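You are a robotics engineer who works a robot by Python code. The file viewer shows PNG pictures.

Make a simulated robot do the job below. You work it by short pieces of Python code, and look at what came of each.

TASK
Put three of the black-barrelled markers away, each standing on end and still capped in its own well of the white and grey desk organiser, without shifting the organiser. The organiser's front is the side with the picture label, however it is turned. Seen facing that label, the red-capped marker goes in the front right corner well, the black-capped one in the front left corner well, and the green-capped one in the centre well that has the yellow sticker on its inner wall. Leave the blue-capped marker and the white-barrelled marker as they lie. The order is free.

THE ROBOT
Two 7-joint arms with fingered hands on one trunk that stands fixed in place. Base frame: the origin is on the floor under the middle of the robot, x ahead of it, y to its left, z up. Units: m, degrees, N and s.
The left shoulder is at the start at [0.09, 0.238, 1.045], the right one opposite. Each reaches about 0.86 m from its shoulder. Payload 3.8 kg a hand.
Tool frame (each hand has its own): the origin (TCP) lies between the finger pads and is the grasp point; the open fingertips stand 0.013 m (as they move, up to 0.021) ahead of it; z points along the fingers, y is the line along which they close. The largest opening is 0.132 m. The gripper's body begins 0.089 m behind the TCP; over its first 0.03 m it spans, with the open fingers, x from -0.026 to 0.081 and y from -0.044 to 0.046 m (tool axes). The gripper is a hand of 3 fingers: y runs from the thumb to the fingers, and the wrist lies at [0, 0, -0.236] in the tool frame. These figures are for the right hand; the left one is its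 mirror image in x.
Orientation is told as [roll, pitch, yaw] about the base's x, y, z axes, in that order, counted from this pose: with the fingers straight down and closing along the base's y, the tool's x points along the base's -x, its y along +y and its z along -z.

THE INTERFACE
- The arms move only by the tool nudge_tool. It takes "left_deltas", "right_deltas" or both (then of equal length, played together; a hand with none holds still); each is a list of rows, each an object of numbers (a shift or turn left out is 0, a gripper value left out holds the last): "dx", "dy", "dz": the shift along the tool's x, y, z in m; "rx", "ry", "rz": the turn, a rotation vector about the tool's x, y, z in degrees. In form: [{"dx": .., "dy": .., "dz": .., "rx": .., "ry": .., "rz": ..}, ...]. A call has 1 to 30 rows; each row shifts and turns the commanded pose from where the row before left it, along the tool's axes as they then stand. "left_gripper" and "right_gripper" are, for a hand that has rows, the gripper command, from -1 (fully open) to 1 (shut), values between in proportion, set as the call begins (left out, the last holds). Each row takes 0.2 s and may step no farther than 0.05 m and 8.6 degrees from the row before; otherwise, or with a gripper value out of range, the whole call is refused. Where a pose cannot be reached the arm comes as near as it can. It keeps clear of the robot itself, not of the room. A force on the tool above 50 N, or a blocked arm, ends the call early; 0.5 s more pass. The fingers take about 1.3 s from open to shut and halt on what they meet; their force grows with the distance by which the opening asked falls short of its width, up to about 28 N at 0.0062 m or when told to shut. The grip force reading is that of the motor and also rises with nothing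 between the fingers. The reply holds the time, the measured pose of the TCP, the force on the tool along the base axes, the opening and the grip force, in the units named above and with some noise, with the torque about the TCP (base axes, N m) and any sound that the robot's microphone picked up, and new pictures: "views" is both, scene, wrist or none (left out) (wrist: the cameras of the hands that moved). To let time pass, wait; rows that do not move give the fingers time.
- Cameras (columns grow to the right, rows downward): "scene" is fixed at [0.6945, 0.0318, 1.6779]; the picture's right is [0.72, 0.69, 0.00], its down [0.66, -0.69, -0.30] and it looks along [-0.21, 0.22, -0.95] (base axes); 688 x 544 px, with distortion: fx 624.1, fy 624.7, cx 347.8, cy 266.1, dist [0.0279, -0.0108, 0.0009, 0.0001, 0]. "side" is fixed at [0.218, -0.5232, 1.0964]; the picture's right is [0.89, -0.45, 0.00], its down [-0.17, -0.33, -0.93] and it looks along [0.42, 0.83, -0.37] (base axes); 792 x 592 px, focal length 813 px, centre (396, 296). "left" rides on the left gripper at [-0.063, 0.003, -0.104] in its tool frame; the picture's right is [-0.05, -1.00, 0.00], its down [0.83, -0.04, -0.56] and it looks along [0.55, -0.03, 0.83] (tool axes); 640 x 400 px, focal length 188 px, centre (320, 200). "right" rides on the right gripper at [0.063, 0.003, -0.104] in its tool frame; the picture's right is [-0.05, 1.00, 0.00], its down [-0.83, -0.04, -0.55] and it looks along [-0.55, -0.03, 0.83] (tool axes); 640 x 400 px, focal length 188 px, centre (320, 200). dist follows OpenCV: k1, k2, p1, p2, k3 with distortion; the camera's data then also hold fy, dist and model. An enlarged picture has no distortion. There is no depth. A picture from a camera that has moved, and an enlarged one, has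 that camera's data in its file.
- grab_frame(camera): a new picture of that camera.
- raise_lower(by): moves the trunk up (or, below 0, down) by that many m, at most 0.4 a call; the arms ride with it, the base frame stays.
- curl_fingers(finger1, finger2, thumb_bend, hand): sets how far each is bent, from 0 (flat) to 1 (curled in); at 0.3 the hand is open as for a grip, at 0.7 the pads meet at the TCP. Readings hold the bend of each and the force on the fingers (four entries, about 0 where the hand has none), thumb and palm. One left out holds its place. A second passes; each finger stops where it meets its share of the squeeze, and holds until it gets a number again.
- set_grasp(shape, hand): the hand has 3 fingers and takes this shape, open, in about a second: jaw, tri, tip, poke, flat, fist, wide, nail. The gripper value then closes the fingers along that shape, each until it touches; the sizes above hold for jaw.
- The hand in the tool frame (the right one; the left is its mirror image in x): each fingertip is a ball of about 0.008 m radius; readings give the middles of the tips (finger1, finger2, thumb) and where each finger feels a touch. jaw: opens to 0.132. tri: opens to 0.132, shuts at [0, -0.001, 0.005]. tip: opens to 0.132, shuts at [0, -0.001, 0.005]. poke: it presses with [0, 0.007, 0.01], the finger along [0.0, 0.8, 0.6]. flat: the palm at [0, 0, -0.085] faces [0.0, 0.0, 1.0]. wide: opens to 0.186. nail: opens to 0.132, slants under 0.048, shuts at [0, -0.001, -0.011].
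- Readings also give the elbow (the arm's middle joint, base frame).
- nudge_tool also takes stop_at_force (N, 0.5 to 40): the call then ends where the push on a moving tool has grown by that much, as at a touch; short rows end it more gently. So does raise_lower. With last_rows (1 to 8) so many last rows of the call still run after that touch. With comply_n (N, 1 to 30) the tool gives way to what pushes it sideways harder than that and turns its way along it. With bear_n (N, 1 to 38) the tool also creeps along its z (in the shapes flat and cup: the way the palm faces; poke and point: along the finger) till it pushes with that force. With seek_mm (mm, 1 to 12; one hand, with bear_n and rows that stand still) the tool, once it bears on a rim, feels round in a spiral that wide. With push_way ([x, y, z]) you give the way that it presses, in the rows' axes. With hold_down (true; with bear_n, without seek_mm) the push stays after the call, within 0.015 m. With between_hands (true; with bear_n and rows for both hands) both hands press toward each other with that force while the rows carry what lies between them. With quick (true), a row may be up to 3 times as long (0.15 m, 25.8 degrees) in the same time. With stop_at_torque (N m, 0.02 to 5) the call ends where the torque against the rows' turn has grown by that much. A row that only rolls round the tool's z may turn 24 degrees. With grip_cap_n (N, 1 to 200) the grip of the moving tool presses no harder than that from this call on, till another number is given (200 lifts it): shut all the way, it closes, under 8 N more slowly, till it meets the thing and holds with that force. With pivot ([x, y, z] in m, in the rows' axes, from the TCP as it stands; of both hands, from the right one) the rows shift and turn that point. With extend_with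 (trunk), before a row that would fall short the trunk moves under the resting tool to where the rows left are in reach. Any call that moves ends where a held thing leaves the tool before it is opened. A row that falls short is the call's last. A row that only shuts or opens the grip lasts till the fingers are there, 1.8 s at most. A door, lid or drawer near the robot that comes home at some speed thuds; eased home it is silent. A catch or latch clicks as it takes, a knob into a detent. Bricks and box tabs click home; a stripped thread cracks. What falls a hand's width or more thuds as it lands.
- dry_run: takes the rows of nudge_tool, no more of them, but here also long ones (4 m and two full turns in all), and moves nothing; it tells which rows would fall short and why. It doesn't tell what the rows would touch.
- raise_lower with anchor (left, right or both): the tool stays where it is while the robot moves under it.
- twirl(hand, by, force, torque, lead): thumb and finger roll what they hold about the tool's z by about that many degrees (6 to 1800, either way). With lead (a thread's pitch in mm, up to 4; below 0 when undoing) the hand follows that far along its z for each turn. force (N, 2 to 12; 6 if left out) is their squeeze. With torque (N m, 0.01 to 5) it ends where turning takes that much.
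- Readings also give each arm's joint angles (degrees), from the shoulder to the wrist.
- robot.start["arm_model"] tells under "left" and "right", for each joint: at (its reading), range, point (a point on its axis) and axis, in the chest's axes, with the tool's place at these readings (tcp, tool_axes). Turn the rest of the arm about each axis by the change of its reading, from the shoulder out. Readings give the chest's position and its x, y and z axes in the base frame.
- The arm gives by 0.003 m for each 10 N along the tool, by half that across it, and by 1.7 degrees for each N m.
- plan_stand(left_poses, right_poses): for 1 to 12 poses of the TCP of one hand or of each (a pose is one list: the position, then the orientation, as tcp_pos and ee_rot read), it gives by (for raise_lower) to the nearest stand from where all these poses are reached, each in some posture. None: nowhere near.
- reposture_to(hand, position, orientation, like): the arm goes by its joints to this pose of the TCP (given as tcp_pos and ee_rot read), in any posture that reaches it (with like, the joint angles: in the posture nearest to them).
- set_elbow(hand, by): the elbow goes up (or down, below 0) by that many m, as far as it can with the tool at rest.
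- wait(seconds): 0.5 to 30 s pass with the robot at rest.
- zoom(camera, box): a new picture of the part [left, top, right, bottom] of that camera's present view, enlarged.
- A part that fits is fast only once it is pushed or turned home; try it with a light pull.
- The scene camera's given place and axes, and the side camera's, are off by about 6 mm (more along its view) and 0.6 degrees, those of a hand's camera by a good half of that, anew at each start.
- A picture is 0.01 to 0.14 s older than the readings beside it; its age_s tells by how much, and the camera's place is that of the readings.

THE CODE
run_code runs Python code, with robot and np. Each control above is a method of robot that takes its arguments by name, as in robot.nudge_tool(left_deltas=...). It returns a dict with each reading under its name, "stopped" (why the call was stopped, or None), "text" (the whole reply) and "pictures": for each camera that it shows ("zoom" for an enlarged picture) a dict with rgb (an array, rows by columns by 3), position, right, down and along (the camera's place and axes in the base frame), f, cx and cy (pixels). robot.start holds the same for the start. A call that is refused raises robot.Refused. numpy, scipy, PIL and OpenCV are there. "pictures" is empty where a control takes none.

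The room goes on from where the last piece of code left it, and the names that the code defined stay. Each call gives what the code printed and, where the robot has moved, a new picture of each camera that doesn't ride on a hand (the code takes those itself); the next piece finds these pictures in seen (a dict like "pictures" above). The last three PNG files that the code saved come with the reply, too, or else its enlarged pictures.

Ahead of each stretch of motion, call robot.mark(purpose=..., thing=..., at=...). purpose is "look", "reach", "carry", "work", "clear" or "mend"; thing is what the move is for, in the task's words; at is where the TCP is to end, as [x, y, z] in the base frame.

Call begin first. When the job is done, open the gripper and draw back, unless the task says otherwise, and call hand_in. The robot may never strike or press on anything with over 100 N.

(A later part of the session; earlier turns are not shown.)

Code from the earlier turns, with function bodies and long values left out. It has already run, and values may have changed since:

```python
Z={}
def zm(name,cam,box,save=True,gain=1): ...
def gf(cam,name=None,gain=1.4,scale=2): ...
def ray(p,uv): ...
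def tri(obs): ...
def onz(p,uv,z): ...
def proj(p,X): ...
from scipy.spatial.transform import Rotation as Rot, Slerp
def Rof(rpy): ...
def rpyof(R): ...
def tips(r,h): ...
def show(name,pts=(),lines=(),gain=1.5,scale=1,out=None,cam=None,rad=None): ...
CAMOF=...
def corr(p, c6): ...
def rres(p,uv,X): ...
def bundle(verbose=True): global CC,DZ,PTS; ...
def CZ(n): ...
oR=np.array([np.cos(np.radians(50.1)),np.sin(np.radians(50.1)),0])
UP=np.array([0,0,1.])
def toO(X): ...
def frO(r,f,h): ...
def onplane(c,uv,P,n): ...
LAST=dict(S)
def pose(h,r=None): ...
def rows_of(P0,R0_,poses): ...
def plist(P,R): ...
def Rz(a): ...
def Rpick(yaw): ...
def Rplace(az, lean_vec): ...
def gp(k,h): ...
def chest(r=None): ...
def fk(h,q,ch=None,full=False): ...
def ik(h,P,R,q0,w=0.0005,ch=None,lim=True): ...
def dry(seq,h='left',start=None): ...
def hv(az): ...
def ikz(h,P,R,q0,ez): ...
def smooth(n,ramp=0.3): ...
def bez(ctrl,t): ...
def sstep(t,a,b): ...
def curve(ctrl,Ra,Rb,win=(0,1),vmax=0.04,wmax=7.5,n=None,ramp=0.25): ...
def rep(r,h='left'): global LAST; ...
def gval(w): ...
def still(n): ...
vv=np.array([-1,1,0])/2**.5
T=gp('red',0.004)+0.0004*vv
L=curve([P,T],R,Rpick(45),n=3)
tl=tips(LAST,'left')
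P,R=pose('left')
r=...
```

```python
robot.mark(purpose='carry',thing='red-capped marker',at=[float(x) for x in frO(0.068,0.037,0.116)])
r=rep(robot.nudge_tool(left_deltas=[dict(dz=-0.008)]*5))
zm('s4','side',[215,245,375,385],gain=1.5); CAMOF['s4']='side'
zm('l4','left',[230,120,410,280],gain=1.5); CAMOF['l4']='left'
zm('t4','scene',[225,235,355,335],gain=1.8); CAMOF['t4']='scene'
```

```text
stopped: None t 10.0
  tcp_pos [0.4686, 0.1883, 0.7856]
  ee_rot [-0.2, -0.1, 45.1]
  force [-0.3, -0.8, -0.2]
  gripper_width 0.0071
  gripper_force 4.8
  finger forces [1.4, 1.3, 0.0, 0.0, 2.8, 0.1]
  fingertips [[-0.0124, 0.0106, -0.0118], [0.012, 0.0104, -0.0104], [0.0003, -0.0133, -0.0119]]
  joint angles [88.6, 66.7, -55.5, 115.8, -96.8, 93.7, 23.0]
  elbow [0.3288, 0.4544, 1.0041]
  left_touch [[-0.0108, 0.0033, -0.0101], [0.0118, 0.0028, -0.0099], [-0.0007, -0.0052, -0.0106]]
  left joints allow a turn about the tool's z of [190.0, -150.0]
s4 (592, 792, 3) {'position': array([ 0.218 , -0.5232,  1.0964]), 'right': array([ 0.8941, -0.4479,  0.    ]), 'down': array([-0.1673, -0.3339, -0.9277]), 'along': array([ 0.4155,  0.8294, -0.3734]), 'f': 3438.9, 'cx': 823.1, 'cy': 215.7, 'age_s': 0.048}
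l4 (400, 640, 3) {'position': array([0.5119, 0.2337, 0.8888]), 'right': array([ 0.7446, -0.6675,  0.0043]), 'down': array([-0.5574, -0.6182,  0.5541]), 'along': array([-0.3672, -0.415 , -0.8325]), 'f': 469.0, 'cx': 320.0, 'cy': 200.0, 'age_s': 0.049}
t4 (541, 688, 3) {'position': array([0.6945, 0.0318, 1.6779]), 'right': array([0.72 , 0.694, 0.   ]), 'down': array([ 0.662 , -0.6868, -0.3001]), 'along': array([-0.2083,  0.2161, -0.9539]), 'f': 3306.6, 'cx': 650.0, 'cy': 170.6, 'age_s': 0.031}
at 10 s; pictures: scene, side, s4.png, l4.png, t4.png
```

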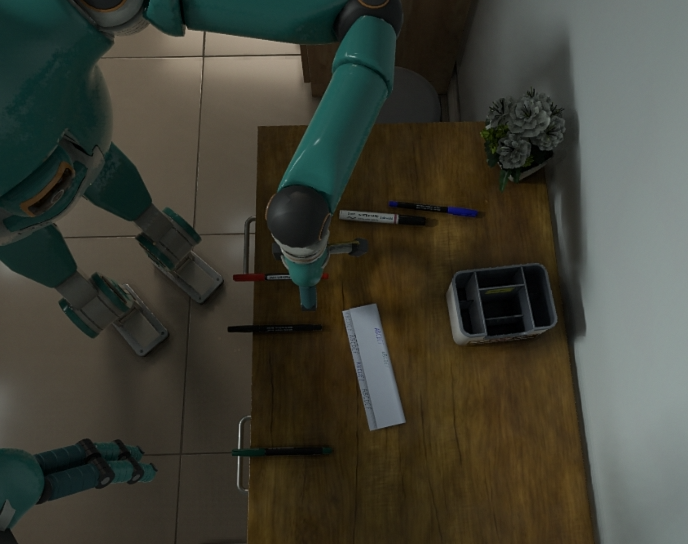

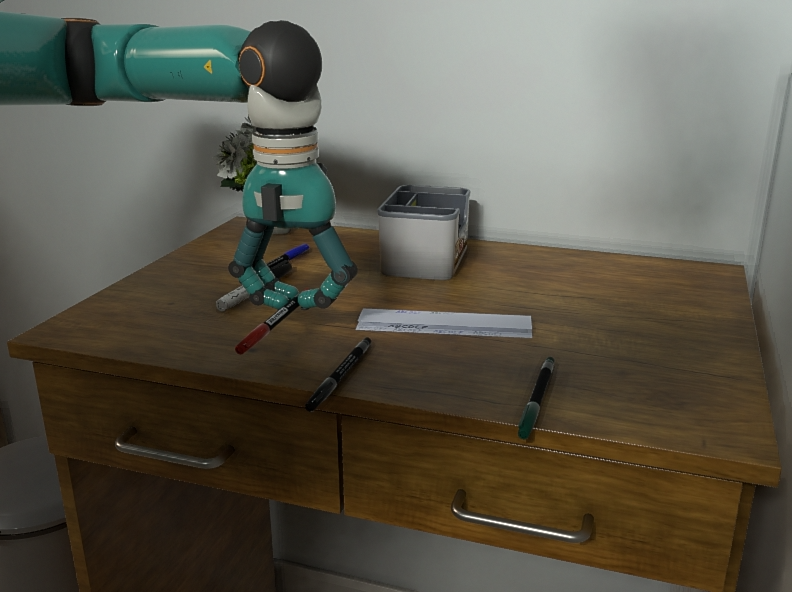

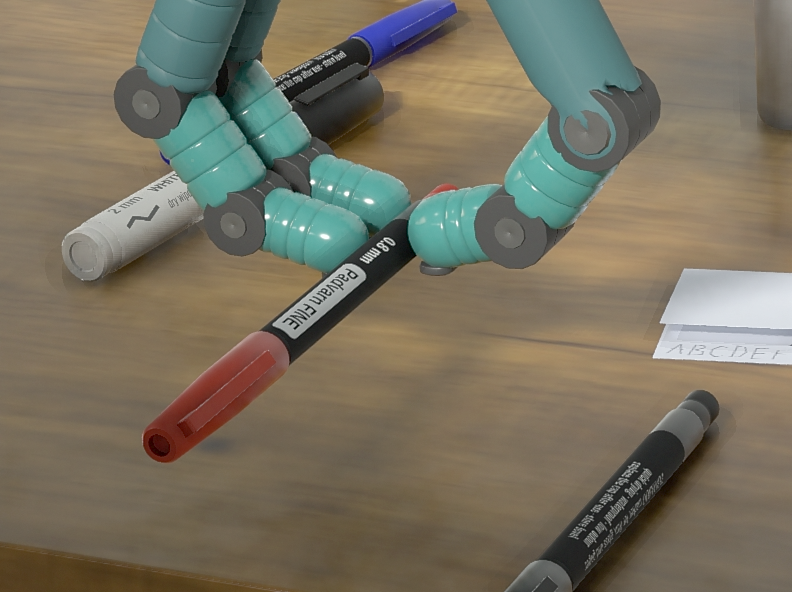

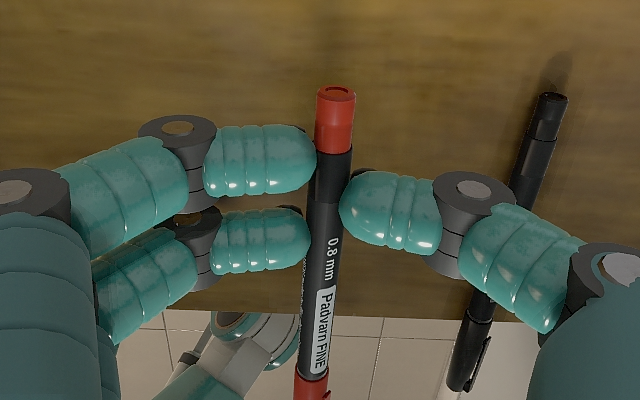

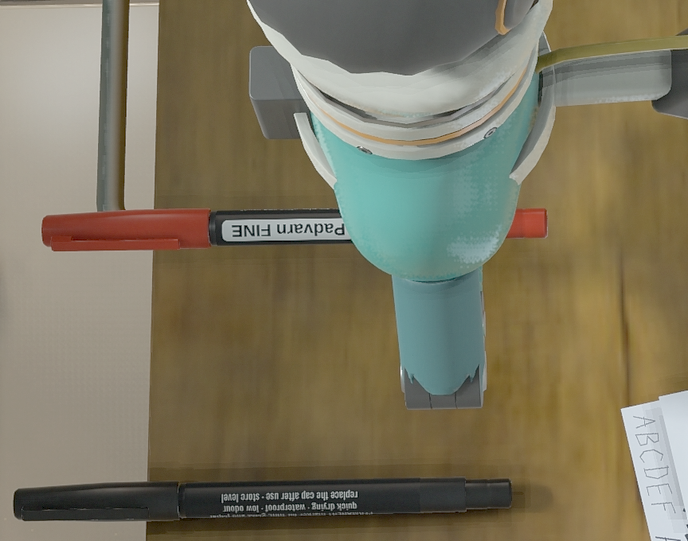

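```python
def inhand(cap_obs,tail_obs):
    P,R=pose('left')
    c_,e1=tri([(CZ(n),uv) for n,uv in cap_obs]); t_,e2=tri([(CZ(n),uv) for n,uv in tail_obs])
    c_,t_=R.T@(c_-P),R.T@(t_-P); print('cap',c_,e1,'tail',t_,e2,'len',np.linalg.norm(c_-t_)); return c_,t_
def align(a,b):
    a=a/np.linalg.norm(a);b=b/np.linalg.norm(b);w=np.cross(a,b);s=np.linalg.norm(w)
    return Rot.from_rotvec(w/s*np.arctan2(s,a@b)).as_matrix()
def place_pose(H,tip,top_rf,az=50):
    # H: cap and tail in the tool frame; tip: (R,F,h) of the cap's end; top_rf: where the axis crosses the rim height
    c_,t_=H; tipw=frO(*tip); ax=frO(top_rf[0],top_rf[1],0.082)-frO(tip[0],tip[1],0.003)
    R=Rof([0,-90,az]); R=align(R@(t_-c_),ax)@R
    return tipw-R@c_,R
HP=[np.array([0.0425,y,z]) for y in(-.009,.006) for z in(-.104,-.134)]+[np.array([0.026,y,-0.089]) for y in(-.04,0,.04)]+[np.array([0.023,y,z]) for y,z in((0.01,-.011),(0.04,-.015),(0.06,-.04))]+[np.array([0.032,0,-0.16]),np.array([0.042,0,-0.236])]
H=inhand([('s4',(159,442)),('t4',(42,232))],[('l4',(336,94)),('t4',(547,223))])
Pp,Rp=place_pose(H,(0.0465,0.027,0.003),(0.057,0.0335))
print(toO(Pp),rpyof(Rp)); 
for x in HP: print(x,toO(Pp+Rp@x))
P,R=pose('left'); Th=Pp+np.array([0,0,0.097])
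L=curve([P,P+[0.01,0.0,0.17],Th+np.array([-0.10,-0.11,0.06]),Th],R,Rp,win=(0.03,.92),vmax=0.035,wmax=6.5)
print(len(L))
for p_,r_ in L: print(toO(p_),toO(p_+r_@H[0]))
print(robot.dry_run(left_deltas=rows_of(P,R,L+[(Pp,Rp)]))['text'])
```

```text
cap [ 0.1149 -0.0011 -0.0079] [0.2, 0.2] tail [-0.0276 -0.0031 -0.0108] [0.0, 0.0] len 0.14257716120804367
[0.0717 0.0336 0.1152] [ 24.1685 -80.4548  26.0291]
[ 0.0425 -0.009  -0.104 ] [-0.0376  0.0404  0.0884]
[ 0.0425 -0.009  -0.134 ] [-0.0672  0.0406  0.0929]
[ 0.0425  0.006  -0.104 ] [-0.0375  0.0254  0.0894]
[ 0.0425  0.006  -0.134 ] [-0.0672  0.0256  0.094 ]
[ 0.026 -0.04  -0.089] [-0.0204  0.0723  0.1003]
[ 0.026  0.    -0.089] [-0.0202  0.0324  0.103 ]
[ 0.026  0.04  -0.089] [-0.0201 -0.0075  0.1057]
[ 0.023  0.01  -0.011] [0.0574 0.0221 0.0949]
[ 0.023  0.04  -0.015] [ 0.0535 -0.0078  0.0975]
[ 0.023  0.06  -0.04 ] [ 0.0289 -0.0276  0.1026]
[ 0.032  0.    -0.16 ] [-0.0913  0.0325  0.1078]
[ 0.042  0.    -0.236] [-0.1679  0.0323  0.1095]
26
[-0.2708 -0.0777  0.0395] [-0.3854 -0.0866  0.0472]
[-0.2703 -0.0772  0.0474] [-0.3848 -0.0861  0.0551]
[-0.2688 -0.0761  0.0606] [-0.3833 -0.085   0.0681]
[-0.2654 -0.074   0.0782] [-0.3801 -0.0829  0.0841]
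[-0.2595 -0.0706  0.0984] [-0.3743 -0.0794  0.1003]
[-0.2507 -0.0658  0.1191] [-0.3654 -0.0745  0.1142]
[-0.2394 -0.06    0.1388] [-0.3534 -0.0685  0.1247]
[-0.227  -0.0539  0.1554] [-0.3394 -0.0623  0.1314]
[-0.214  -0.0478  0.1694] [-0.3237 -0.0559  0.1352]
[-0.2005 -0.0416  0.1815] [-0.3065 -0.0496  0.1372]
[-0.1864 -0.0354  0.192 ] [-0.2878 -0.0432  0.1379]
[-0.1717 -0.0292  0.2012] [-0.2675 -0.0368  0.1377]
[-0.1563 -0.0229  0.2092] [-0.2457 -0.0304  0.1368]
[-0.1403 -0.0167  0.2161] [-0.2223 -0.024   0.1356]
[-0.1233 -0.0104  0.2219] [-0.1975 -0.0175  0.1341]
[-0.1053 -0.0041  0.2268] [-0.1711 -0.0111  0.1325]
[-0.0861  0.0023  0.2305] [-0.1431 -0.0046  0.1307]
[-0.0652  0.0087  0.233 ] [-0.1133  0.0019  0.1286]
[-0.0421  0.015   0.234 ] [-0.0816  0.0083  0.1261]
[-0.0165  0.0212  0.233 ] [-0.0485  0.0146  0.1226]
[0.0087 0.0263 0.2299] [-0.0184  0.0197  0.1181]
[0.0313 0.0299 0.2252] [0.0061 0.0233 0.1131]
[0.0492 0.032  0.2202] [0.024  0.0254 0.1081]
[0.0618 0.033  0.216 ] [0.0366 0.0265 0.1038]
[0.0692 0.0335 0.2132] [0.044  0.0269 0.101 ]
[0.0717 0.0336 0.2122] [0.0465 0.027  0.1   ]
every row is in reach
left fingertips at the last pose, as now bent (base frame): [[0.761, 0.378, 0.878], [0.758, 0.377, 0.854], [0.777, 0.362, 0.864]]
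at 10 s; pictures: scene, side
```

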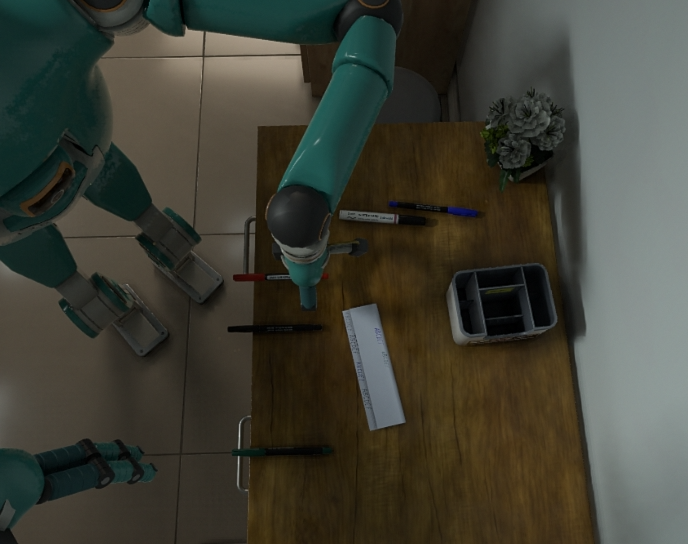

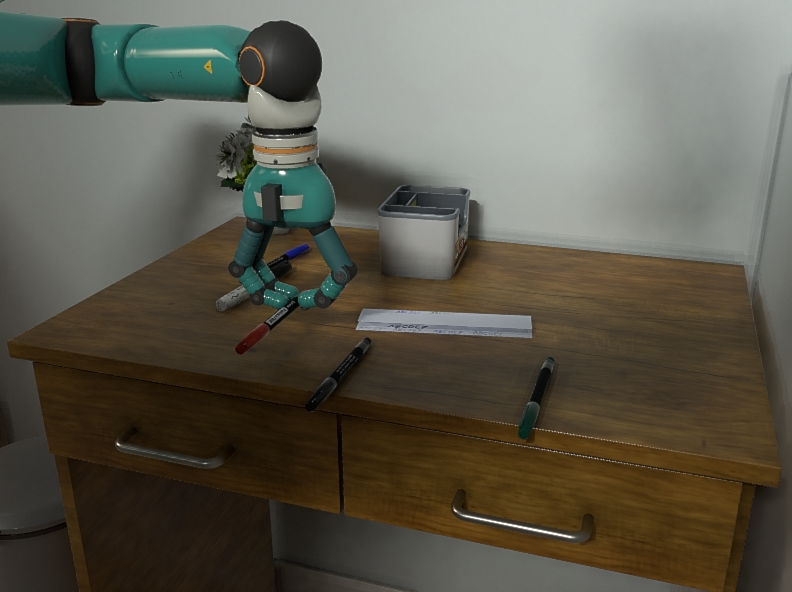

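```python
r=rep(robot.nudge_tool(left_deltas=rows_of(P,R,L)))
P,R=pose('left'); print('tip',toO(P+R@H[0]), 'rot err',Rot.from_matrix(R@Rp.T).as_rotvec(degrees=True))
def wells():
    out=[]
    for (r0,r1,f0,f1) in[(-.0655,.0655,-.0445,.0445),(-.034,.034,-.0445,.0445),(-.034,.034,-.0445,-.0185)]:
        out.append([frO(r0,f0,.082),frO(r1,f0,.082),frO(r1,f1,.082),frO(r0,f1,.082),frO(r0,f0,.082)])
    return out
def look(tag,sbox,lbox,tbox):
    P,R=pose('left'); ln=wells()+[(P+R@H[0],P+R@H[1])]
    for c,b,cam in(('s',sbox,'side'),('l',lbox,'left'),('t',tbox,'scene')):
        n=c+tag; Z[n]=robot.zoom(camera=cam,box=b)['pictures']['zoom']; CAMOF[n]=cam
        show(n,lines=ln,cam=CZ(n),gain=1.7)
look('5',[370,50,530,230],[220,170,420,350],[440,230,610,360])
```

```text
stopped: None t 15.7
  tcp_pos [0.7754, 0.3794, 0.9595]
  ee_rot [24.5, -80.6, 25.8]
  force [-0.4, -0.1, -0.3]
  gripper_width 0.007
  gripper_force 5.0
  finger forces [1.2, 1.4, 0.0, 0.0, 2.6, 0.1]
  fingertips [[-0.0124, 0.0106, -0.0118], [0.0122, 0.0098, -0.0124], [0.0003, -0.0133, -0.0119]]
  joint angles [124.3, 52.5, -111.3, 71.4, -149.7, 85.0, 20.3]
  elbow [0.3922, 0.347, 1.1086]
  left_touch [[-0.0104, 0.0027, -0.0102], [0.0122, 0.0031, -0.01], [0.0011, -0.0062, -0.0097]]
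  left joints allow a turn about the tool's z of [200.0, -160.0]
tip [0.0476 0.0284 0.0984] rot err [ 0.1125 -0.1068  0.0979]
at 16 s; pictures: scene, side, s5.png, l5.png, t5.png
```

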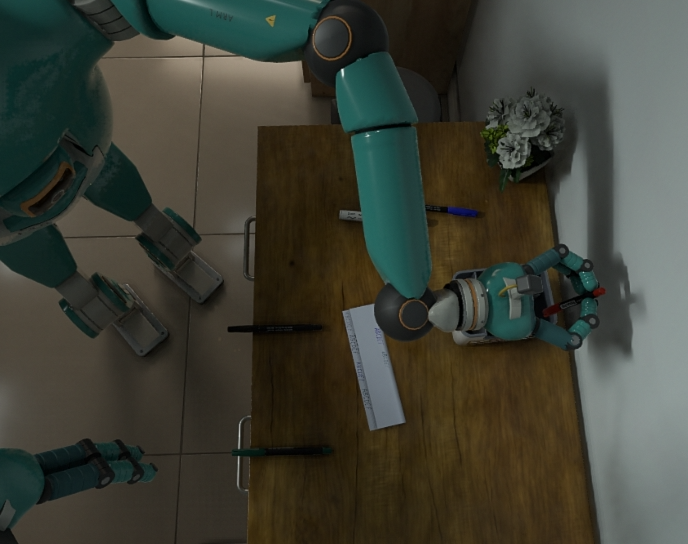

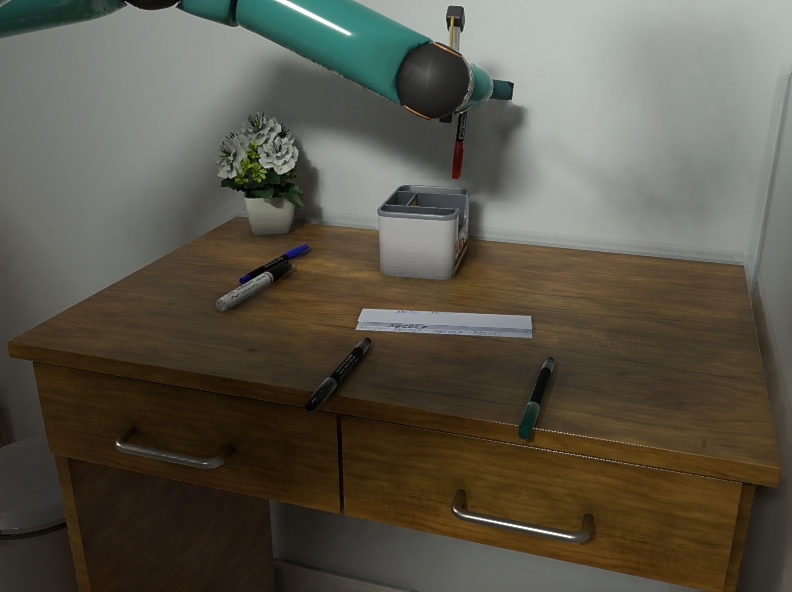

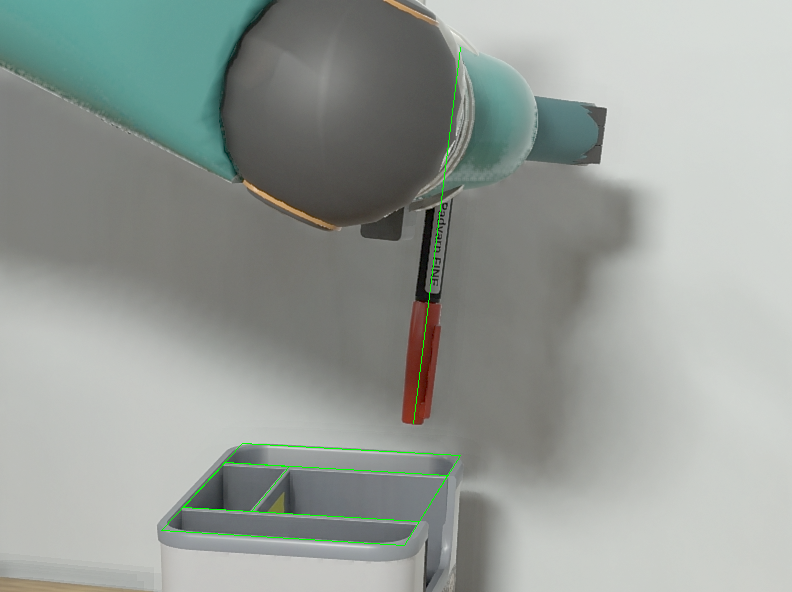

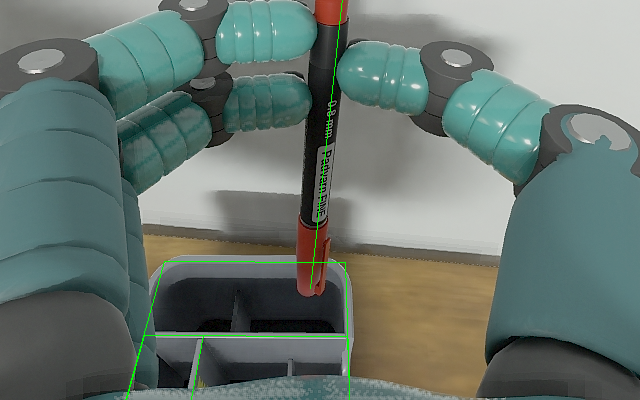

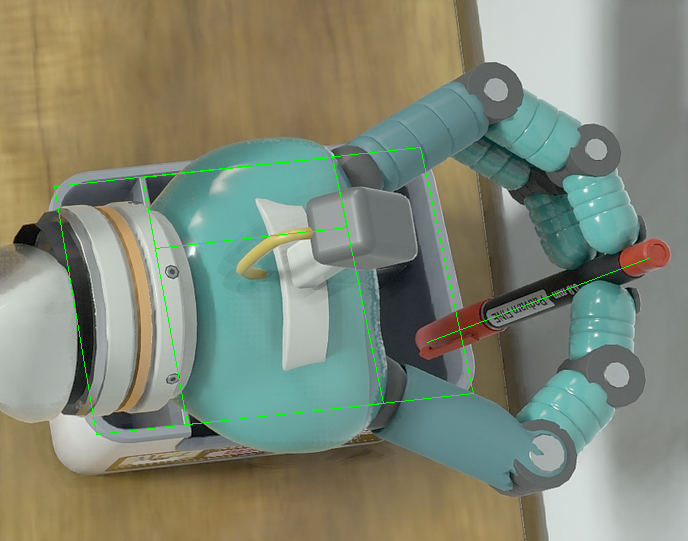

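```python
H=inhand([('s5',(413,422)),('t5',(428,345)),('l5',(309,288))],[('t5',(657,256)),('s5',(460,46))]) if False else H
X,e=tri([(CZ('s5'),(413,422)),(CZ('t5'),(428,345)),(CZ('l5'),(309,288))]); print(toO(X),e)
P,R=pose('left')
T=P+frO(0.0460,0.027,0.009)-(P+R@H[0])
L=curve([P,np.r_[T[:2],P[2]-0.02],T],R,R,vmax=0.016)
print(len(L),robot.dry_run(left_deltas=rows_of(P,R,L+[(T-[0,0,.008],R)]))['text'])
r=rep(robot.nudge_tool(left_deltas=rows_of(P,R,L)))
P,R=pose('left'); print('tip',toO(P+R@H[0]))
if abs(r['left_force'][2])<1.5:
    L=[(P-np.array([0,0,0.0015*i]),R) for i in range(1,6)]
    r=rep(robot.nudge_tool(left_deltas=rows_of(P,R,L),stop_at_force=1.5))
    P,R=pose('left'); print('tip',toO(P+R@H[0]))
look('6',[370,110,530,290],[220,130,420,330],[440,230,610,360])
```

```text
[0.0476 0.0284 0.099 ] [0.3, 1.0, 0.7]
8 every row is in reach
left fingertips at the last pose, as now bent (base frame): [[0.759, 0.378, 0.877], [0.755, 0.376, 0.854], [0.774, 0.362, 0.864]]
stopped: None t 17.7
  tcp_pos [0.7727, 0.379, 0.8716]
  ee_rot [24.5, -80.6, 25.9]
  force [0.6, -0.1, 0.4]
  gripper_width 0.007
  gripper_force 5.1
  finger forces [1.3, 1.3, 0.2, 0.0, 2.6, 0.0]
  fingertips [[-0.0124, 0.0106, -0.0118], [0.0122, 0.0098, -0.0124], [0.0003, -0.0133, -0.0119]]
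  joint angles [115.2, 47.3, -112.1, 66.0, -153.2, 83.7, 27.7]
  elbow [0.4024, 0.3306, 1.0564]
  left_touch [[-0.0111, 0.0025, -0.0101], [0.0123, 0.0032, -0.01], [-0.0002, -0.0065, -0.0098]]
  left joints allow a turn about the tool's z of [210.0, -150.0]
tip [0.0455 0.0267 0.0105]
stopped: stopped in row 5 (left hand): the force on the tool changed by as much as was asked; the commanded pose now lies on the row's line, as far along as the tool got t 19.5
  tcp_pos [0.7714, 0.3789, 0.867]
  ee_rot [24.4, -80.5, 25.9]
  force [0.8, 0.1, 1.4]
  gripper_width 0.007
  gripper_force 5.1
  finger forces [1.3, 1.3, 0.0, 0.0, 2.6, 0.1]
  fingertips [[-0.0124, 0.0106, -0.0118], [0.0122, 0.0098, -0.0124], [0.0003, -0.0133, -0.0119]]
  joint angles [114.6, 47.0, -112.1, 65.7, -153.4, 83.5, 28.1]
  elbow [0.4025, 0.3276, 1.0512]
  left_touch [[-0.0114, 0.0028, -0.0105], [0.0126, 0.0036, -0.0098], [-0.0006, -0.0058, -0.0092]]
  left joints allow a turn about the tool's z of [210.0, -150.0]
  stopped in row 5 (left hand) the force on the tool changed by as much as was asked; the commanded pose now lies on the row's line, as far along as the tool got
tip [0.0444 0.0256 0.006 ]
at 19 s; pictures: scene, side, s6.png, l6.png, t6.png
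```

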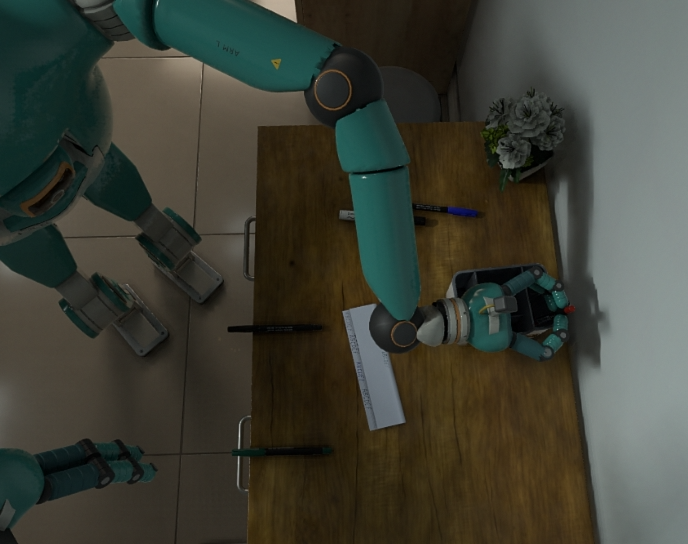

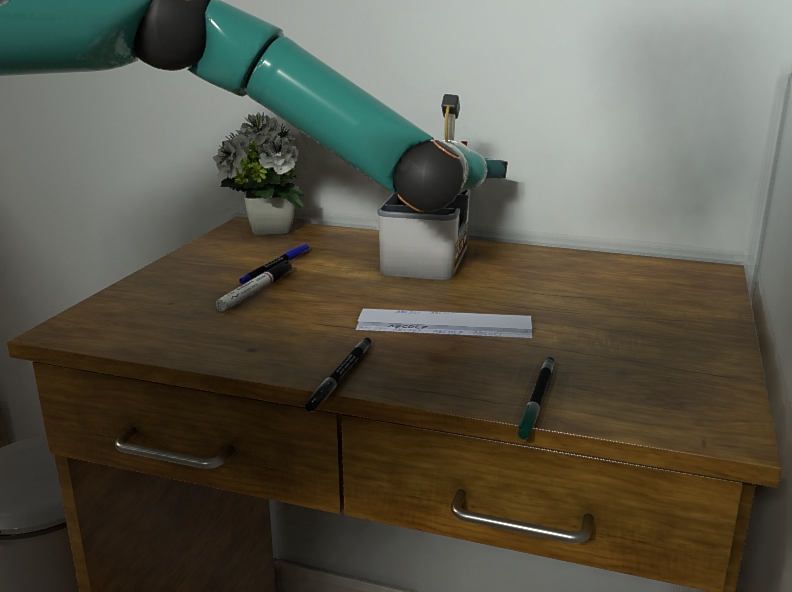

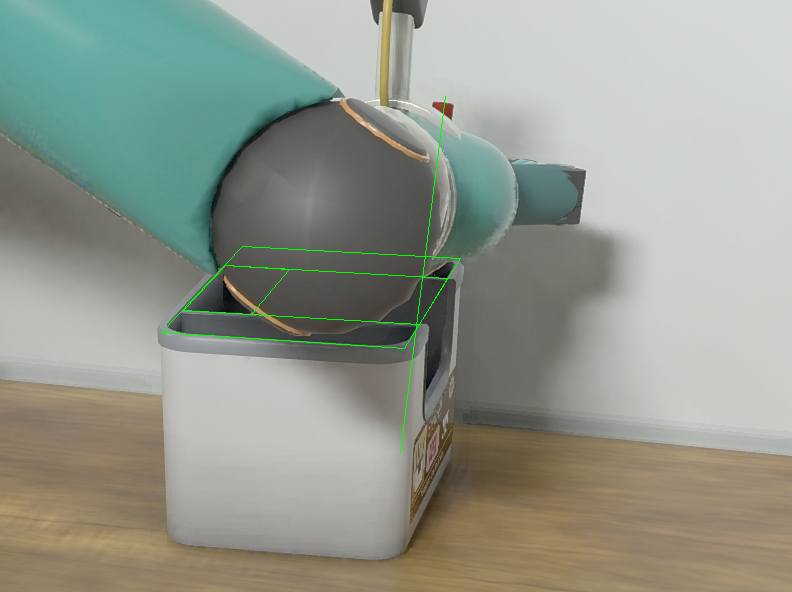

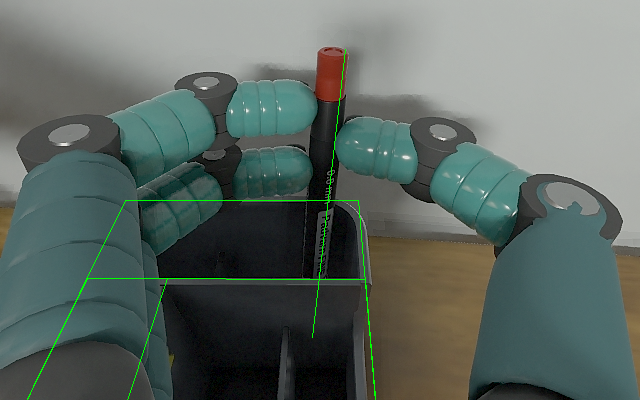

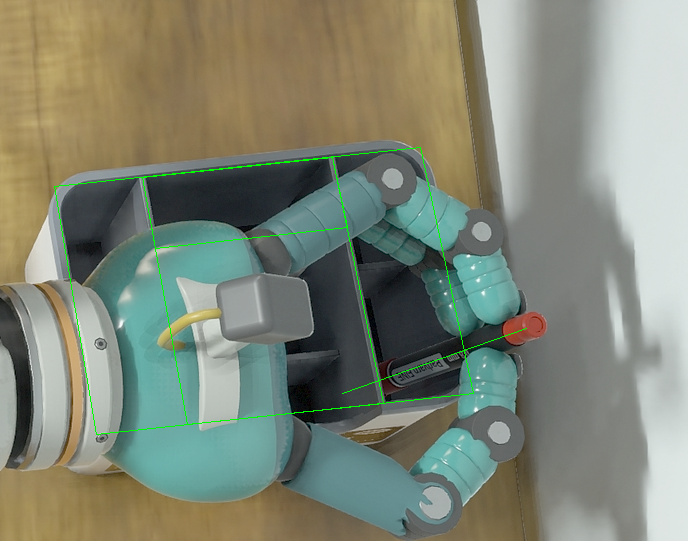

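```python
robot.mark(purpose='clear',thing='red-capped marker',at=[float(x) for x in frO(0.0,0.035,0.17)])
r=rep(robot.nudge_tool(left_deltas=still(2),left_gripper=gval(0.027)))
look('7',[370,110,530,290],[220,130,420,330],[440,230,610,360])
```

```text
stopped: None t 21.0
  tcp_pos [0.7715, 0.379, 0.8668]
  ee_rot [24.5, -80.6, 25.9]
  force [0.6, 0.8, -0.2]
  gripper_width 0.0257
  gripper_force 0.0
  finger forces [0.0, 0.0, 0.0, 0.0, 0.1, 0.1]
  fingertips [[-0.0119, 0.0211, -0.0105], [0.0112, 0.0209, -0.0114], [-0.0001, -0.0234, -0.0119]]
  joint angles [114.6, 47.0, -112.1, 65.7, -153.4, 83.5, 28.1]
  elbow [0.4025, 0.3276, 1.0512]
  left_mean force [0.12, -0.1, 0.29]
  right_mean force [0.07, 0.06, -0.2]
  left joints allow a turn about the tool's z of [210.0, -150.0]
at 21 s; pictures: scene, side, s7.png, l7.png, t7.png
```

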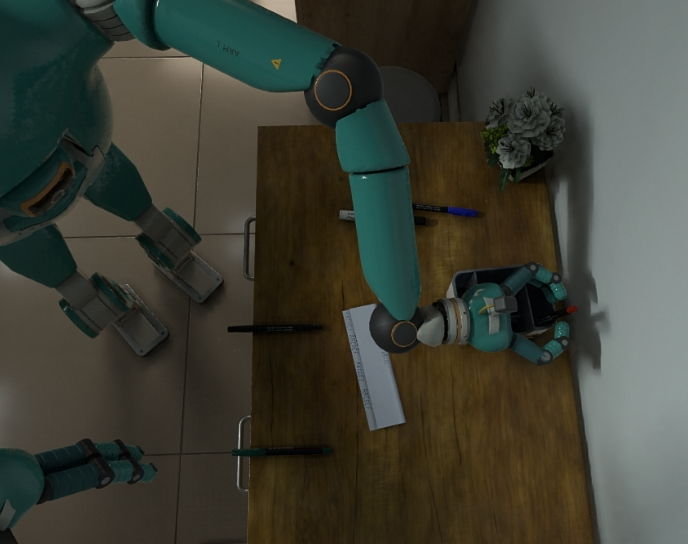

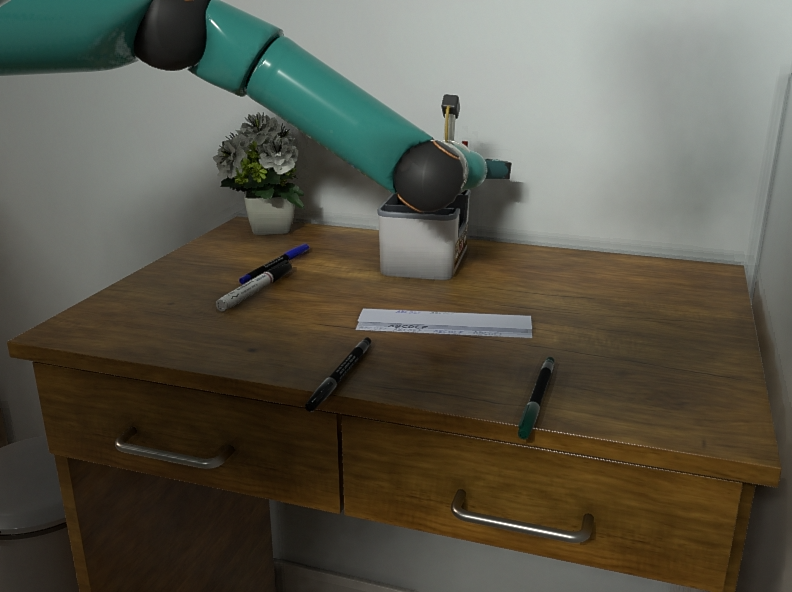

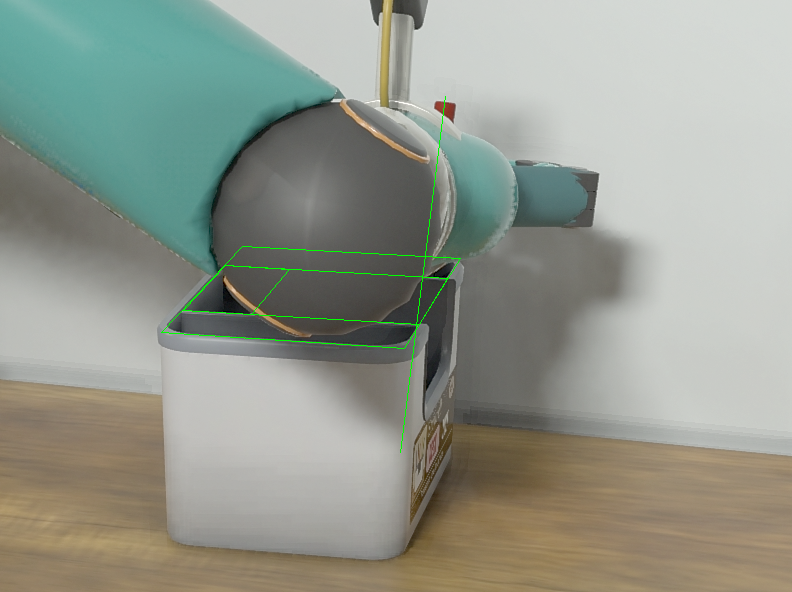

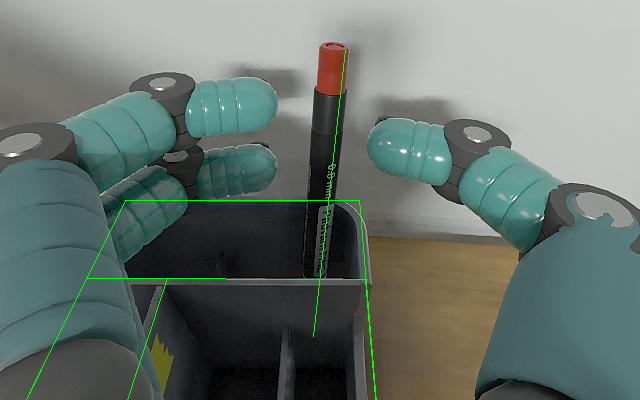

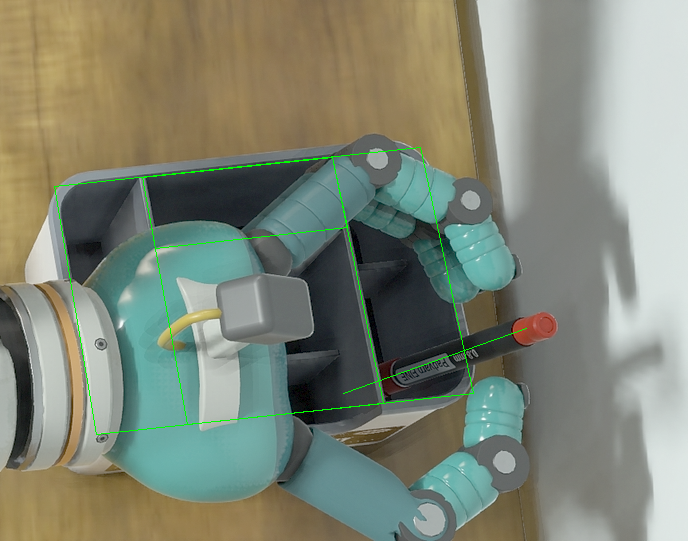

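```python
def to_next(k,back):
    P,R=pose('left'); T=gp(k,0.003)
    ctrl=[P,P-0.07*oR+0.035*UP]+back+[T+[0,0,0.12],T+[0,0,0.05],T]
    L=curve(ctrl,R,Rpick(45),win=(0.08,.78),vmax=0.04,wmax=7.5)
    for p_,r_ in L:
        hp=np.array([toO(p_+r_@x) for x in HP]); print(toO(p_),round(hp[:,2].min(),3),rpyof(r_).round(0))
    print(len(L),robot.dry_run(left_deltas=rows_of(P,R,L+[(T-[0,0,.007],Rpick(45))]))['text'])
    return P,R,L
P,R,L=to_next('grn',[frO(-0.16,0.05,0.19)])
```

```text
[0.0666 0.0322 0.1195] 0.092 [ 24. -81.  26.]
[0.0571 0.0324 0.1238] 0.097 [ 24. -81.  26.]
[0.041  0.0333 0.1301] 0.103 [ 24. -81.  26.]
[0.0184 0.0357 0.1372] 0.111 [ 23. -80.  27.]
[-0.0079  0.0399  0.1435] 0.123 [ 18. -77.  32.]
[-0.0359  0.046   0.1481] 0.13 [ 13. -73.  37.]
[-0.0621  0.053   0.1506] 0.134 [ 10. -68.  40.]
[-0.0861  0.0605  0.1514] 0.137 [  8. -62.  41.]
[-0.1084  0.0685  0.1507] 0.138 [  6. -56.  43.]
[-0.1295  0.0768  0.1489] 0.139 [  5. -50.  44.]
[-0.1495  0.0854  0.1458] 0.138 [  4. -44.  44.]
[-0.1686  0.0943  0.1417] 0.137 [  3. -38.  45.]
[-0.187   0.1034  0.1364] 0.134 [  3. -31.  45.]
[-0.2048  0.1129  0.1298] 0.13 [  2. -25.  45.]
[-0.222   0.1227  0.1217] 0.125 [  2. -19.  45.]
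[-0.2389  0.1328  0.1116] 0.118 [  1. -12.  45.]
[-0.2556  0.1436  0.0986] 0.107 [ 1. -6. 45.]
[-0.2719  0.1548  0.0807] 0.091 [ 0. -1. 45.]
[-0.2853  0.1648  0.0568] 0.068 [ 0.  0. 45.]
[-0.2916  0.1699  0.034 ] 0.045 [ 0.  0. 45.]
[-0.2932  0.1712  0.0168] 0.028 [ 0.  0. 45.]
[-0.2934  0.1714  0.0065] 0.017 [ 0.  0. 45.]
[-0.2934  0.1714  0.003 ] 0.014 [ 0.  0. 45.]
23 every row is in reach
left fingertips at the last pose, as now bent (base frame): [[0.638, 0.035, 0.755], [0.621, 0.018, 0.755], [0.661, -0.005, 0.756]]
at 21 s; pictures: scene, side
```

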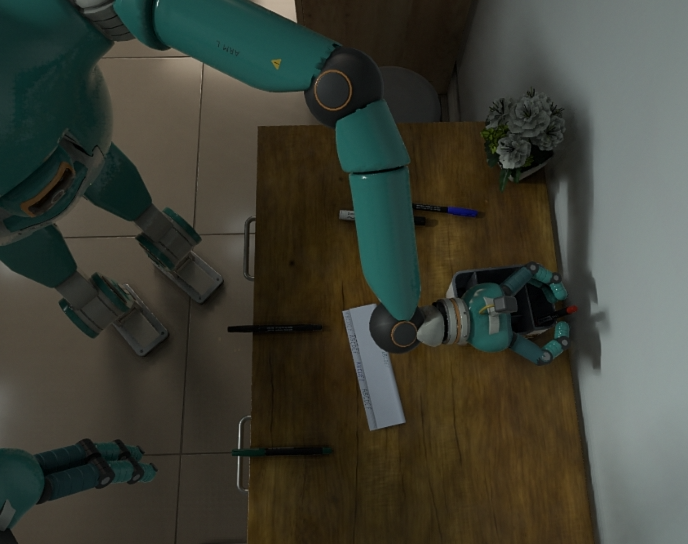

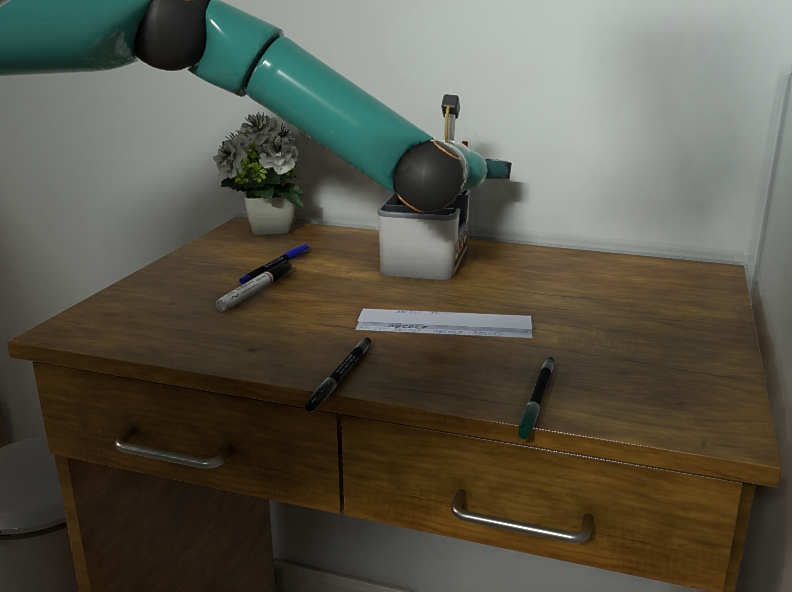

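```python
robot.mark(purpose='reach',thing='green-capped marker',at=[float(x) for x in gp('grn',-0.002)])
r=rep(robot.nudge_tool(left_deltas=rows_of(P,R,L)))
P,R=pose('left'); print('err',P-gp('grn',0.003))
def picklook(tag,k):
    P,R=pose('left')
    u,v=proj(CZ('side0'),P)
    for c,b,cam in(('s',[int(u-85),int(v-50),int(u+75),int(v+80)],'side'),('l',[230,120,410,280],'left')):
        n=c+tag; Z[n]=robot.zoom(camera=cam,box=b)['pictures']['zoom']; CAMOF[n]=cam
        show(n,lines=[(PTS[k+'_cap'],PTS[k+'_tail'])],cam=CZ(n),gain=1.6)
picklook('8','grn')
zm('org8','scene',[445,245,590,360],gain=2); CAMOF['org8']='scene'
```

```text
stopped: None t 26.1
  tcp_pos [0.6443, 0.0132, 0.7483]
  ee_rot [0.0, 0.2, 44.9]
  force [-0.8, 0.0, 0.3]
  gripper_width 0.0257
  gripper_force 0.0
  finger forces [0.0, 0.0, 0.1, 0.0, 0.1, 0.0]
  fingertips [[-0.0119, 0.0211, -0.0105], [0.0112, 0.0209, -0.0114], [-0.0001, -0.0234, -0.0119]]
  joint angles [113.0, 23.0, -78.7, 43.1, -90.1, 83.0, -0.7]
  elbow [0.4143, 0.1976, 1.0193]
  left joints allow a turn about the tool's z of [170.0, -170.0]
err [-0.0011  0.002  -0.0035]
org8 (541, 688, 3) {'position': array([0.6945, 0.0318, 1.6779]), 'right': array([0.72 , 0.694, 0.   ]), 'down': array([ 0.662 , -0.6868, -0.3001]), 'along': array([-0.2083,  0.2161, -0.9539]), 'f': 2945.7, 'cx': -454.5, 'cy': 99.4, 'age_s': 0.036}
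at 26 s; pictures: scene, side, s8.png, l8.png, org8.png
```

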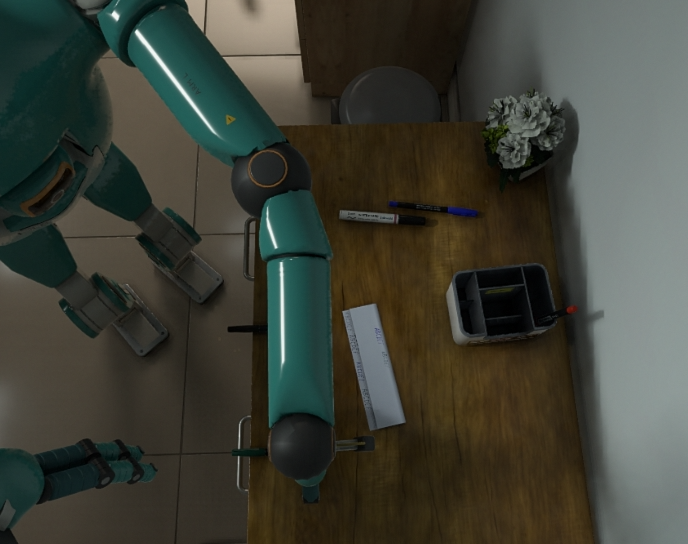

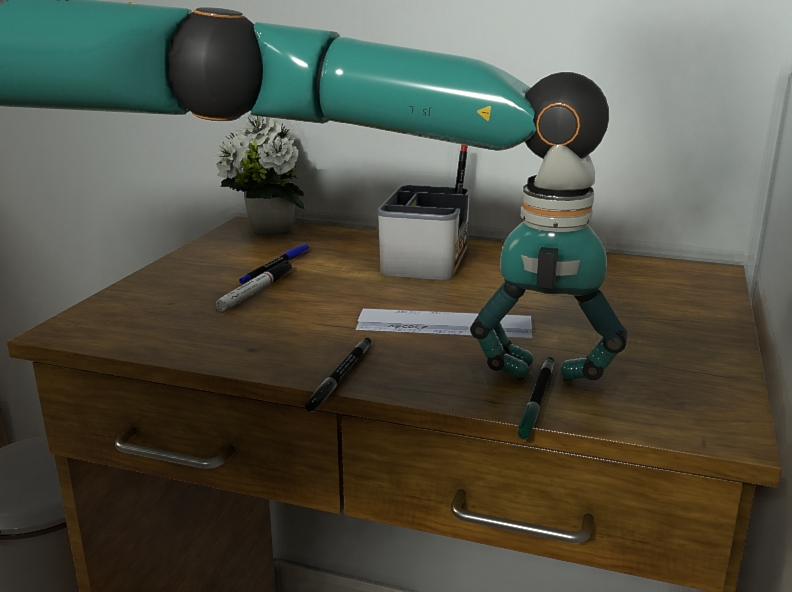

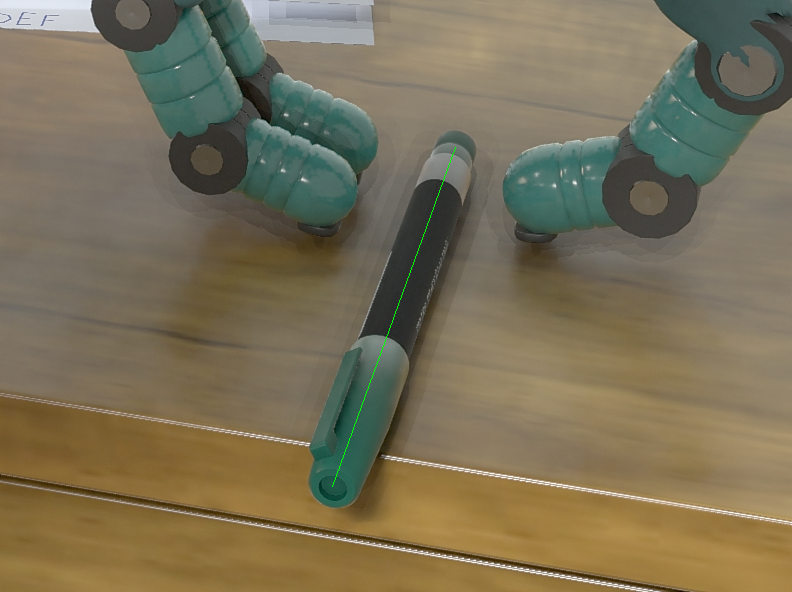

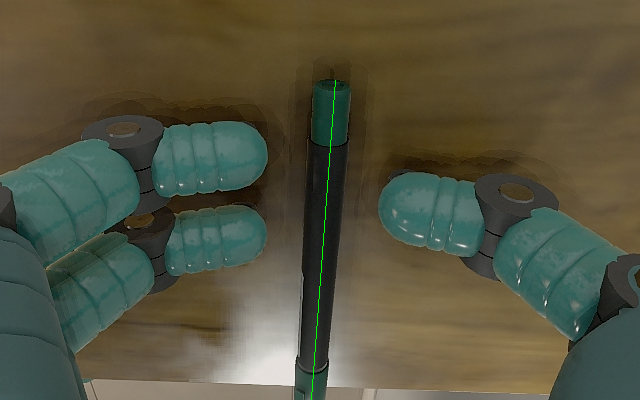

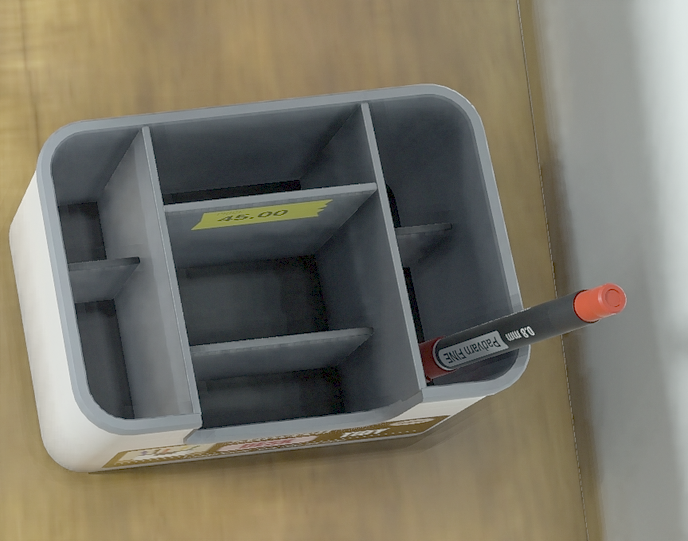

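```python
def nail_pick(thing,at):
    r=rep(robot.nudge_tool(left_deltas=still(4),bear_n=3))
    if not(r['left_mean force'][2]>0.8 or r['left_force'][2]>1.5): return False
    r=rep(robot.nudge_tool(left_deltas=still(5),left_gripper=1,grip_cap_n=5,bear_n=3))
    if not(0.004<r['left_gripper_width']<0.013): return False
    robot.mark(purpose='carry',thing=thing,at=[float(x) for x in at])
    r=rep(robot.nudge_tool(left_deltas=[dict(dz=-0.008)]*5))
    return True
def handlook(tag):
    P,R=pose('left')
    u,v=proj(CZ('side0'),P); a,b=proj(CZ('scene0'),P)
    for c,bx,cam in(('s',[int(u-85),int(v-50),int(u+75),int(v+90)],'side'),('l',[200,130,440,320],'left'),('t',[int(a-85),int(b-50),int(a+45),int(b+50)],'scene')):
        n=c+tag; Z[n]=robot.zoom(camera=cam,box=bx)['pictures']['zoom']; CAMOF[n]=cam
        show(n,cam=CZ(n),gain=1.8)
print(nail_pick('green-capped marker',frO(0.04,-0.012,0.118)))
handlook('9')
```

```text
stopped: None t 27.4
  tcp_pos [0.6452, 0.0122, 0.7464]
  ee_rot [0.0, 0.2, 44.9]
  force [-0.7, -0.1, 2.1]
  gripper_width 0.0267
  gripper_force 0.0
  finger forces [1.6, 0.2, 0.0, 0.1, 0.6, 0.1]
  fingertips [[-0.0119, 0.0211, -0.0105], [0.0112, 0.0209, -0.0114], [-0.0001, -0.0234, -0.0119]]
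  joint angles [112.8, 22.7, -78.8, 42.7, -90.2, 82.7, -0.9]
  elbow [0.4132, 0.1977, 1.0207]
  left_mean force [0.01, 0.09, 0.92]
  left_touch [[-0.0125, 0.0185, -0.003], None, [0.0, -0.0229, -0.0028]]
  right_mean force [-0.01, -0.18, 0.14]
  left joints allow a turn about the tool's z of [170.0, -170.0]
stopped: None t 28.9
  tcp_pos [0.645, 0.0119, 0.7462]
  ee_rot [0.0, 0.2, 44.9]
  force [-1.2, -0.3, 2.8]
  gripper_width 0.0065
  gripper_force 5.2
  finger forces [2.9, 2.0, 0.0, 0.0, 2.6, 0.0]
  fingertips [[-0.0113, 0.0086, -0.0113], [0.0118, 0.0085, -0.0105], [-0.0008, -0.0136, -0.0129]]
  joint angles [112.8, 22.7, -78.8, 42.7, -90.2, 82.7, -0.9]
  elbow [0.4132, 0.1977, 1.0207]
  left_mean force [-0.12, 0.31, 3.31]
  left_touch [[-0.0115, 0.0061, -0.0058], [0.0106, 0.0053, -0.0078], [0.0, -0.0081, -0.0092]]
  right_mean force [-0.02, -0.17, -0.02]
  left joints allow a turn about the tool's z of [170.0, -170.0]
stopped: None t 30.3
  tcp_pos [0.6456, 0.0122, 0.7849]
  ee_rot [0.0, 0.2, 44.9]
  force [-0.1, 0.8, 0.5]
  gripper_width 0.0051
  gripper_force 5.0
  finger forces [1.9, 1.9, 0.0, 0.0, 4.1, 0.0]
  fingertips [[-0.0113, 0.0086, -0.0113], [0.0118, 0.0085, -0.0105], [0.0005, -0.013, -0.0122]]
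  joint angles [115.9, 24.4, -77.8, 44.4, -88.9, 86.1, -0.2]
  elbow [0.4168, 0.2013, 1.0409]
  left_touch [[-0.012, 0.0031, -0.0098], [0.0111, 0.0029, -0.0095], [0.0, -0.0071, -0.01]]
  left joints allow a turn about the tool's z of [170.0, -170.0]
True
at 30 s; pictures: scene, side, s9.png, l9.png, t9.png
```

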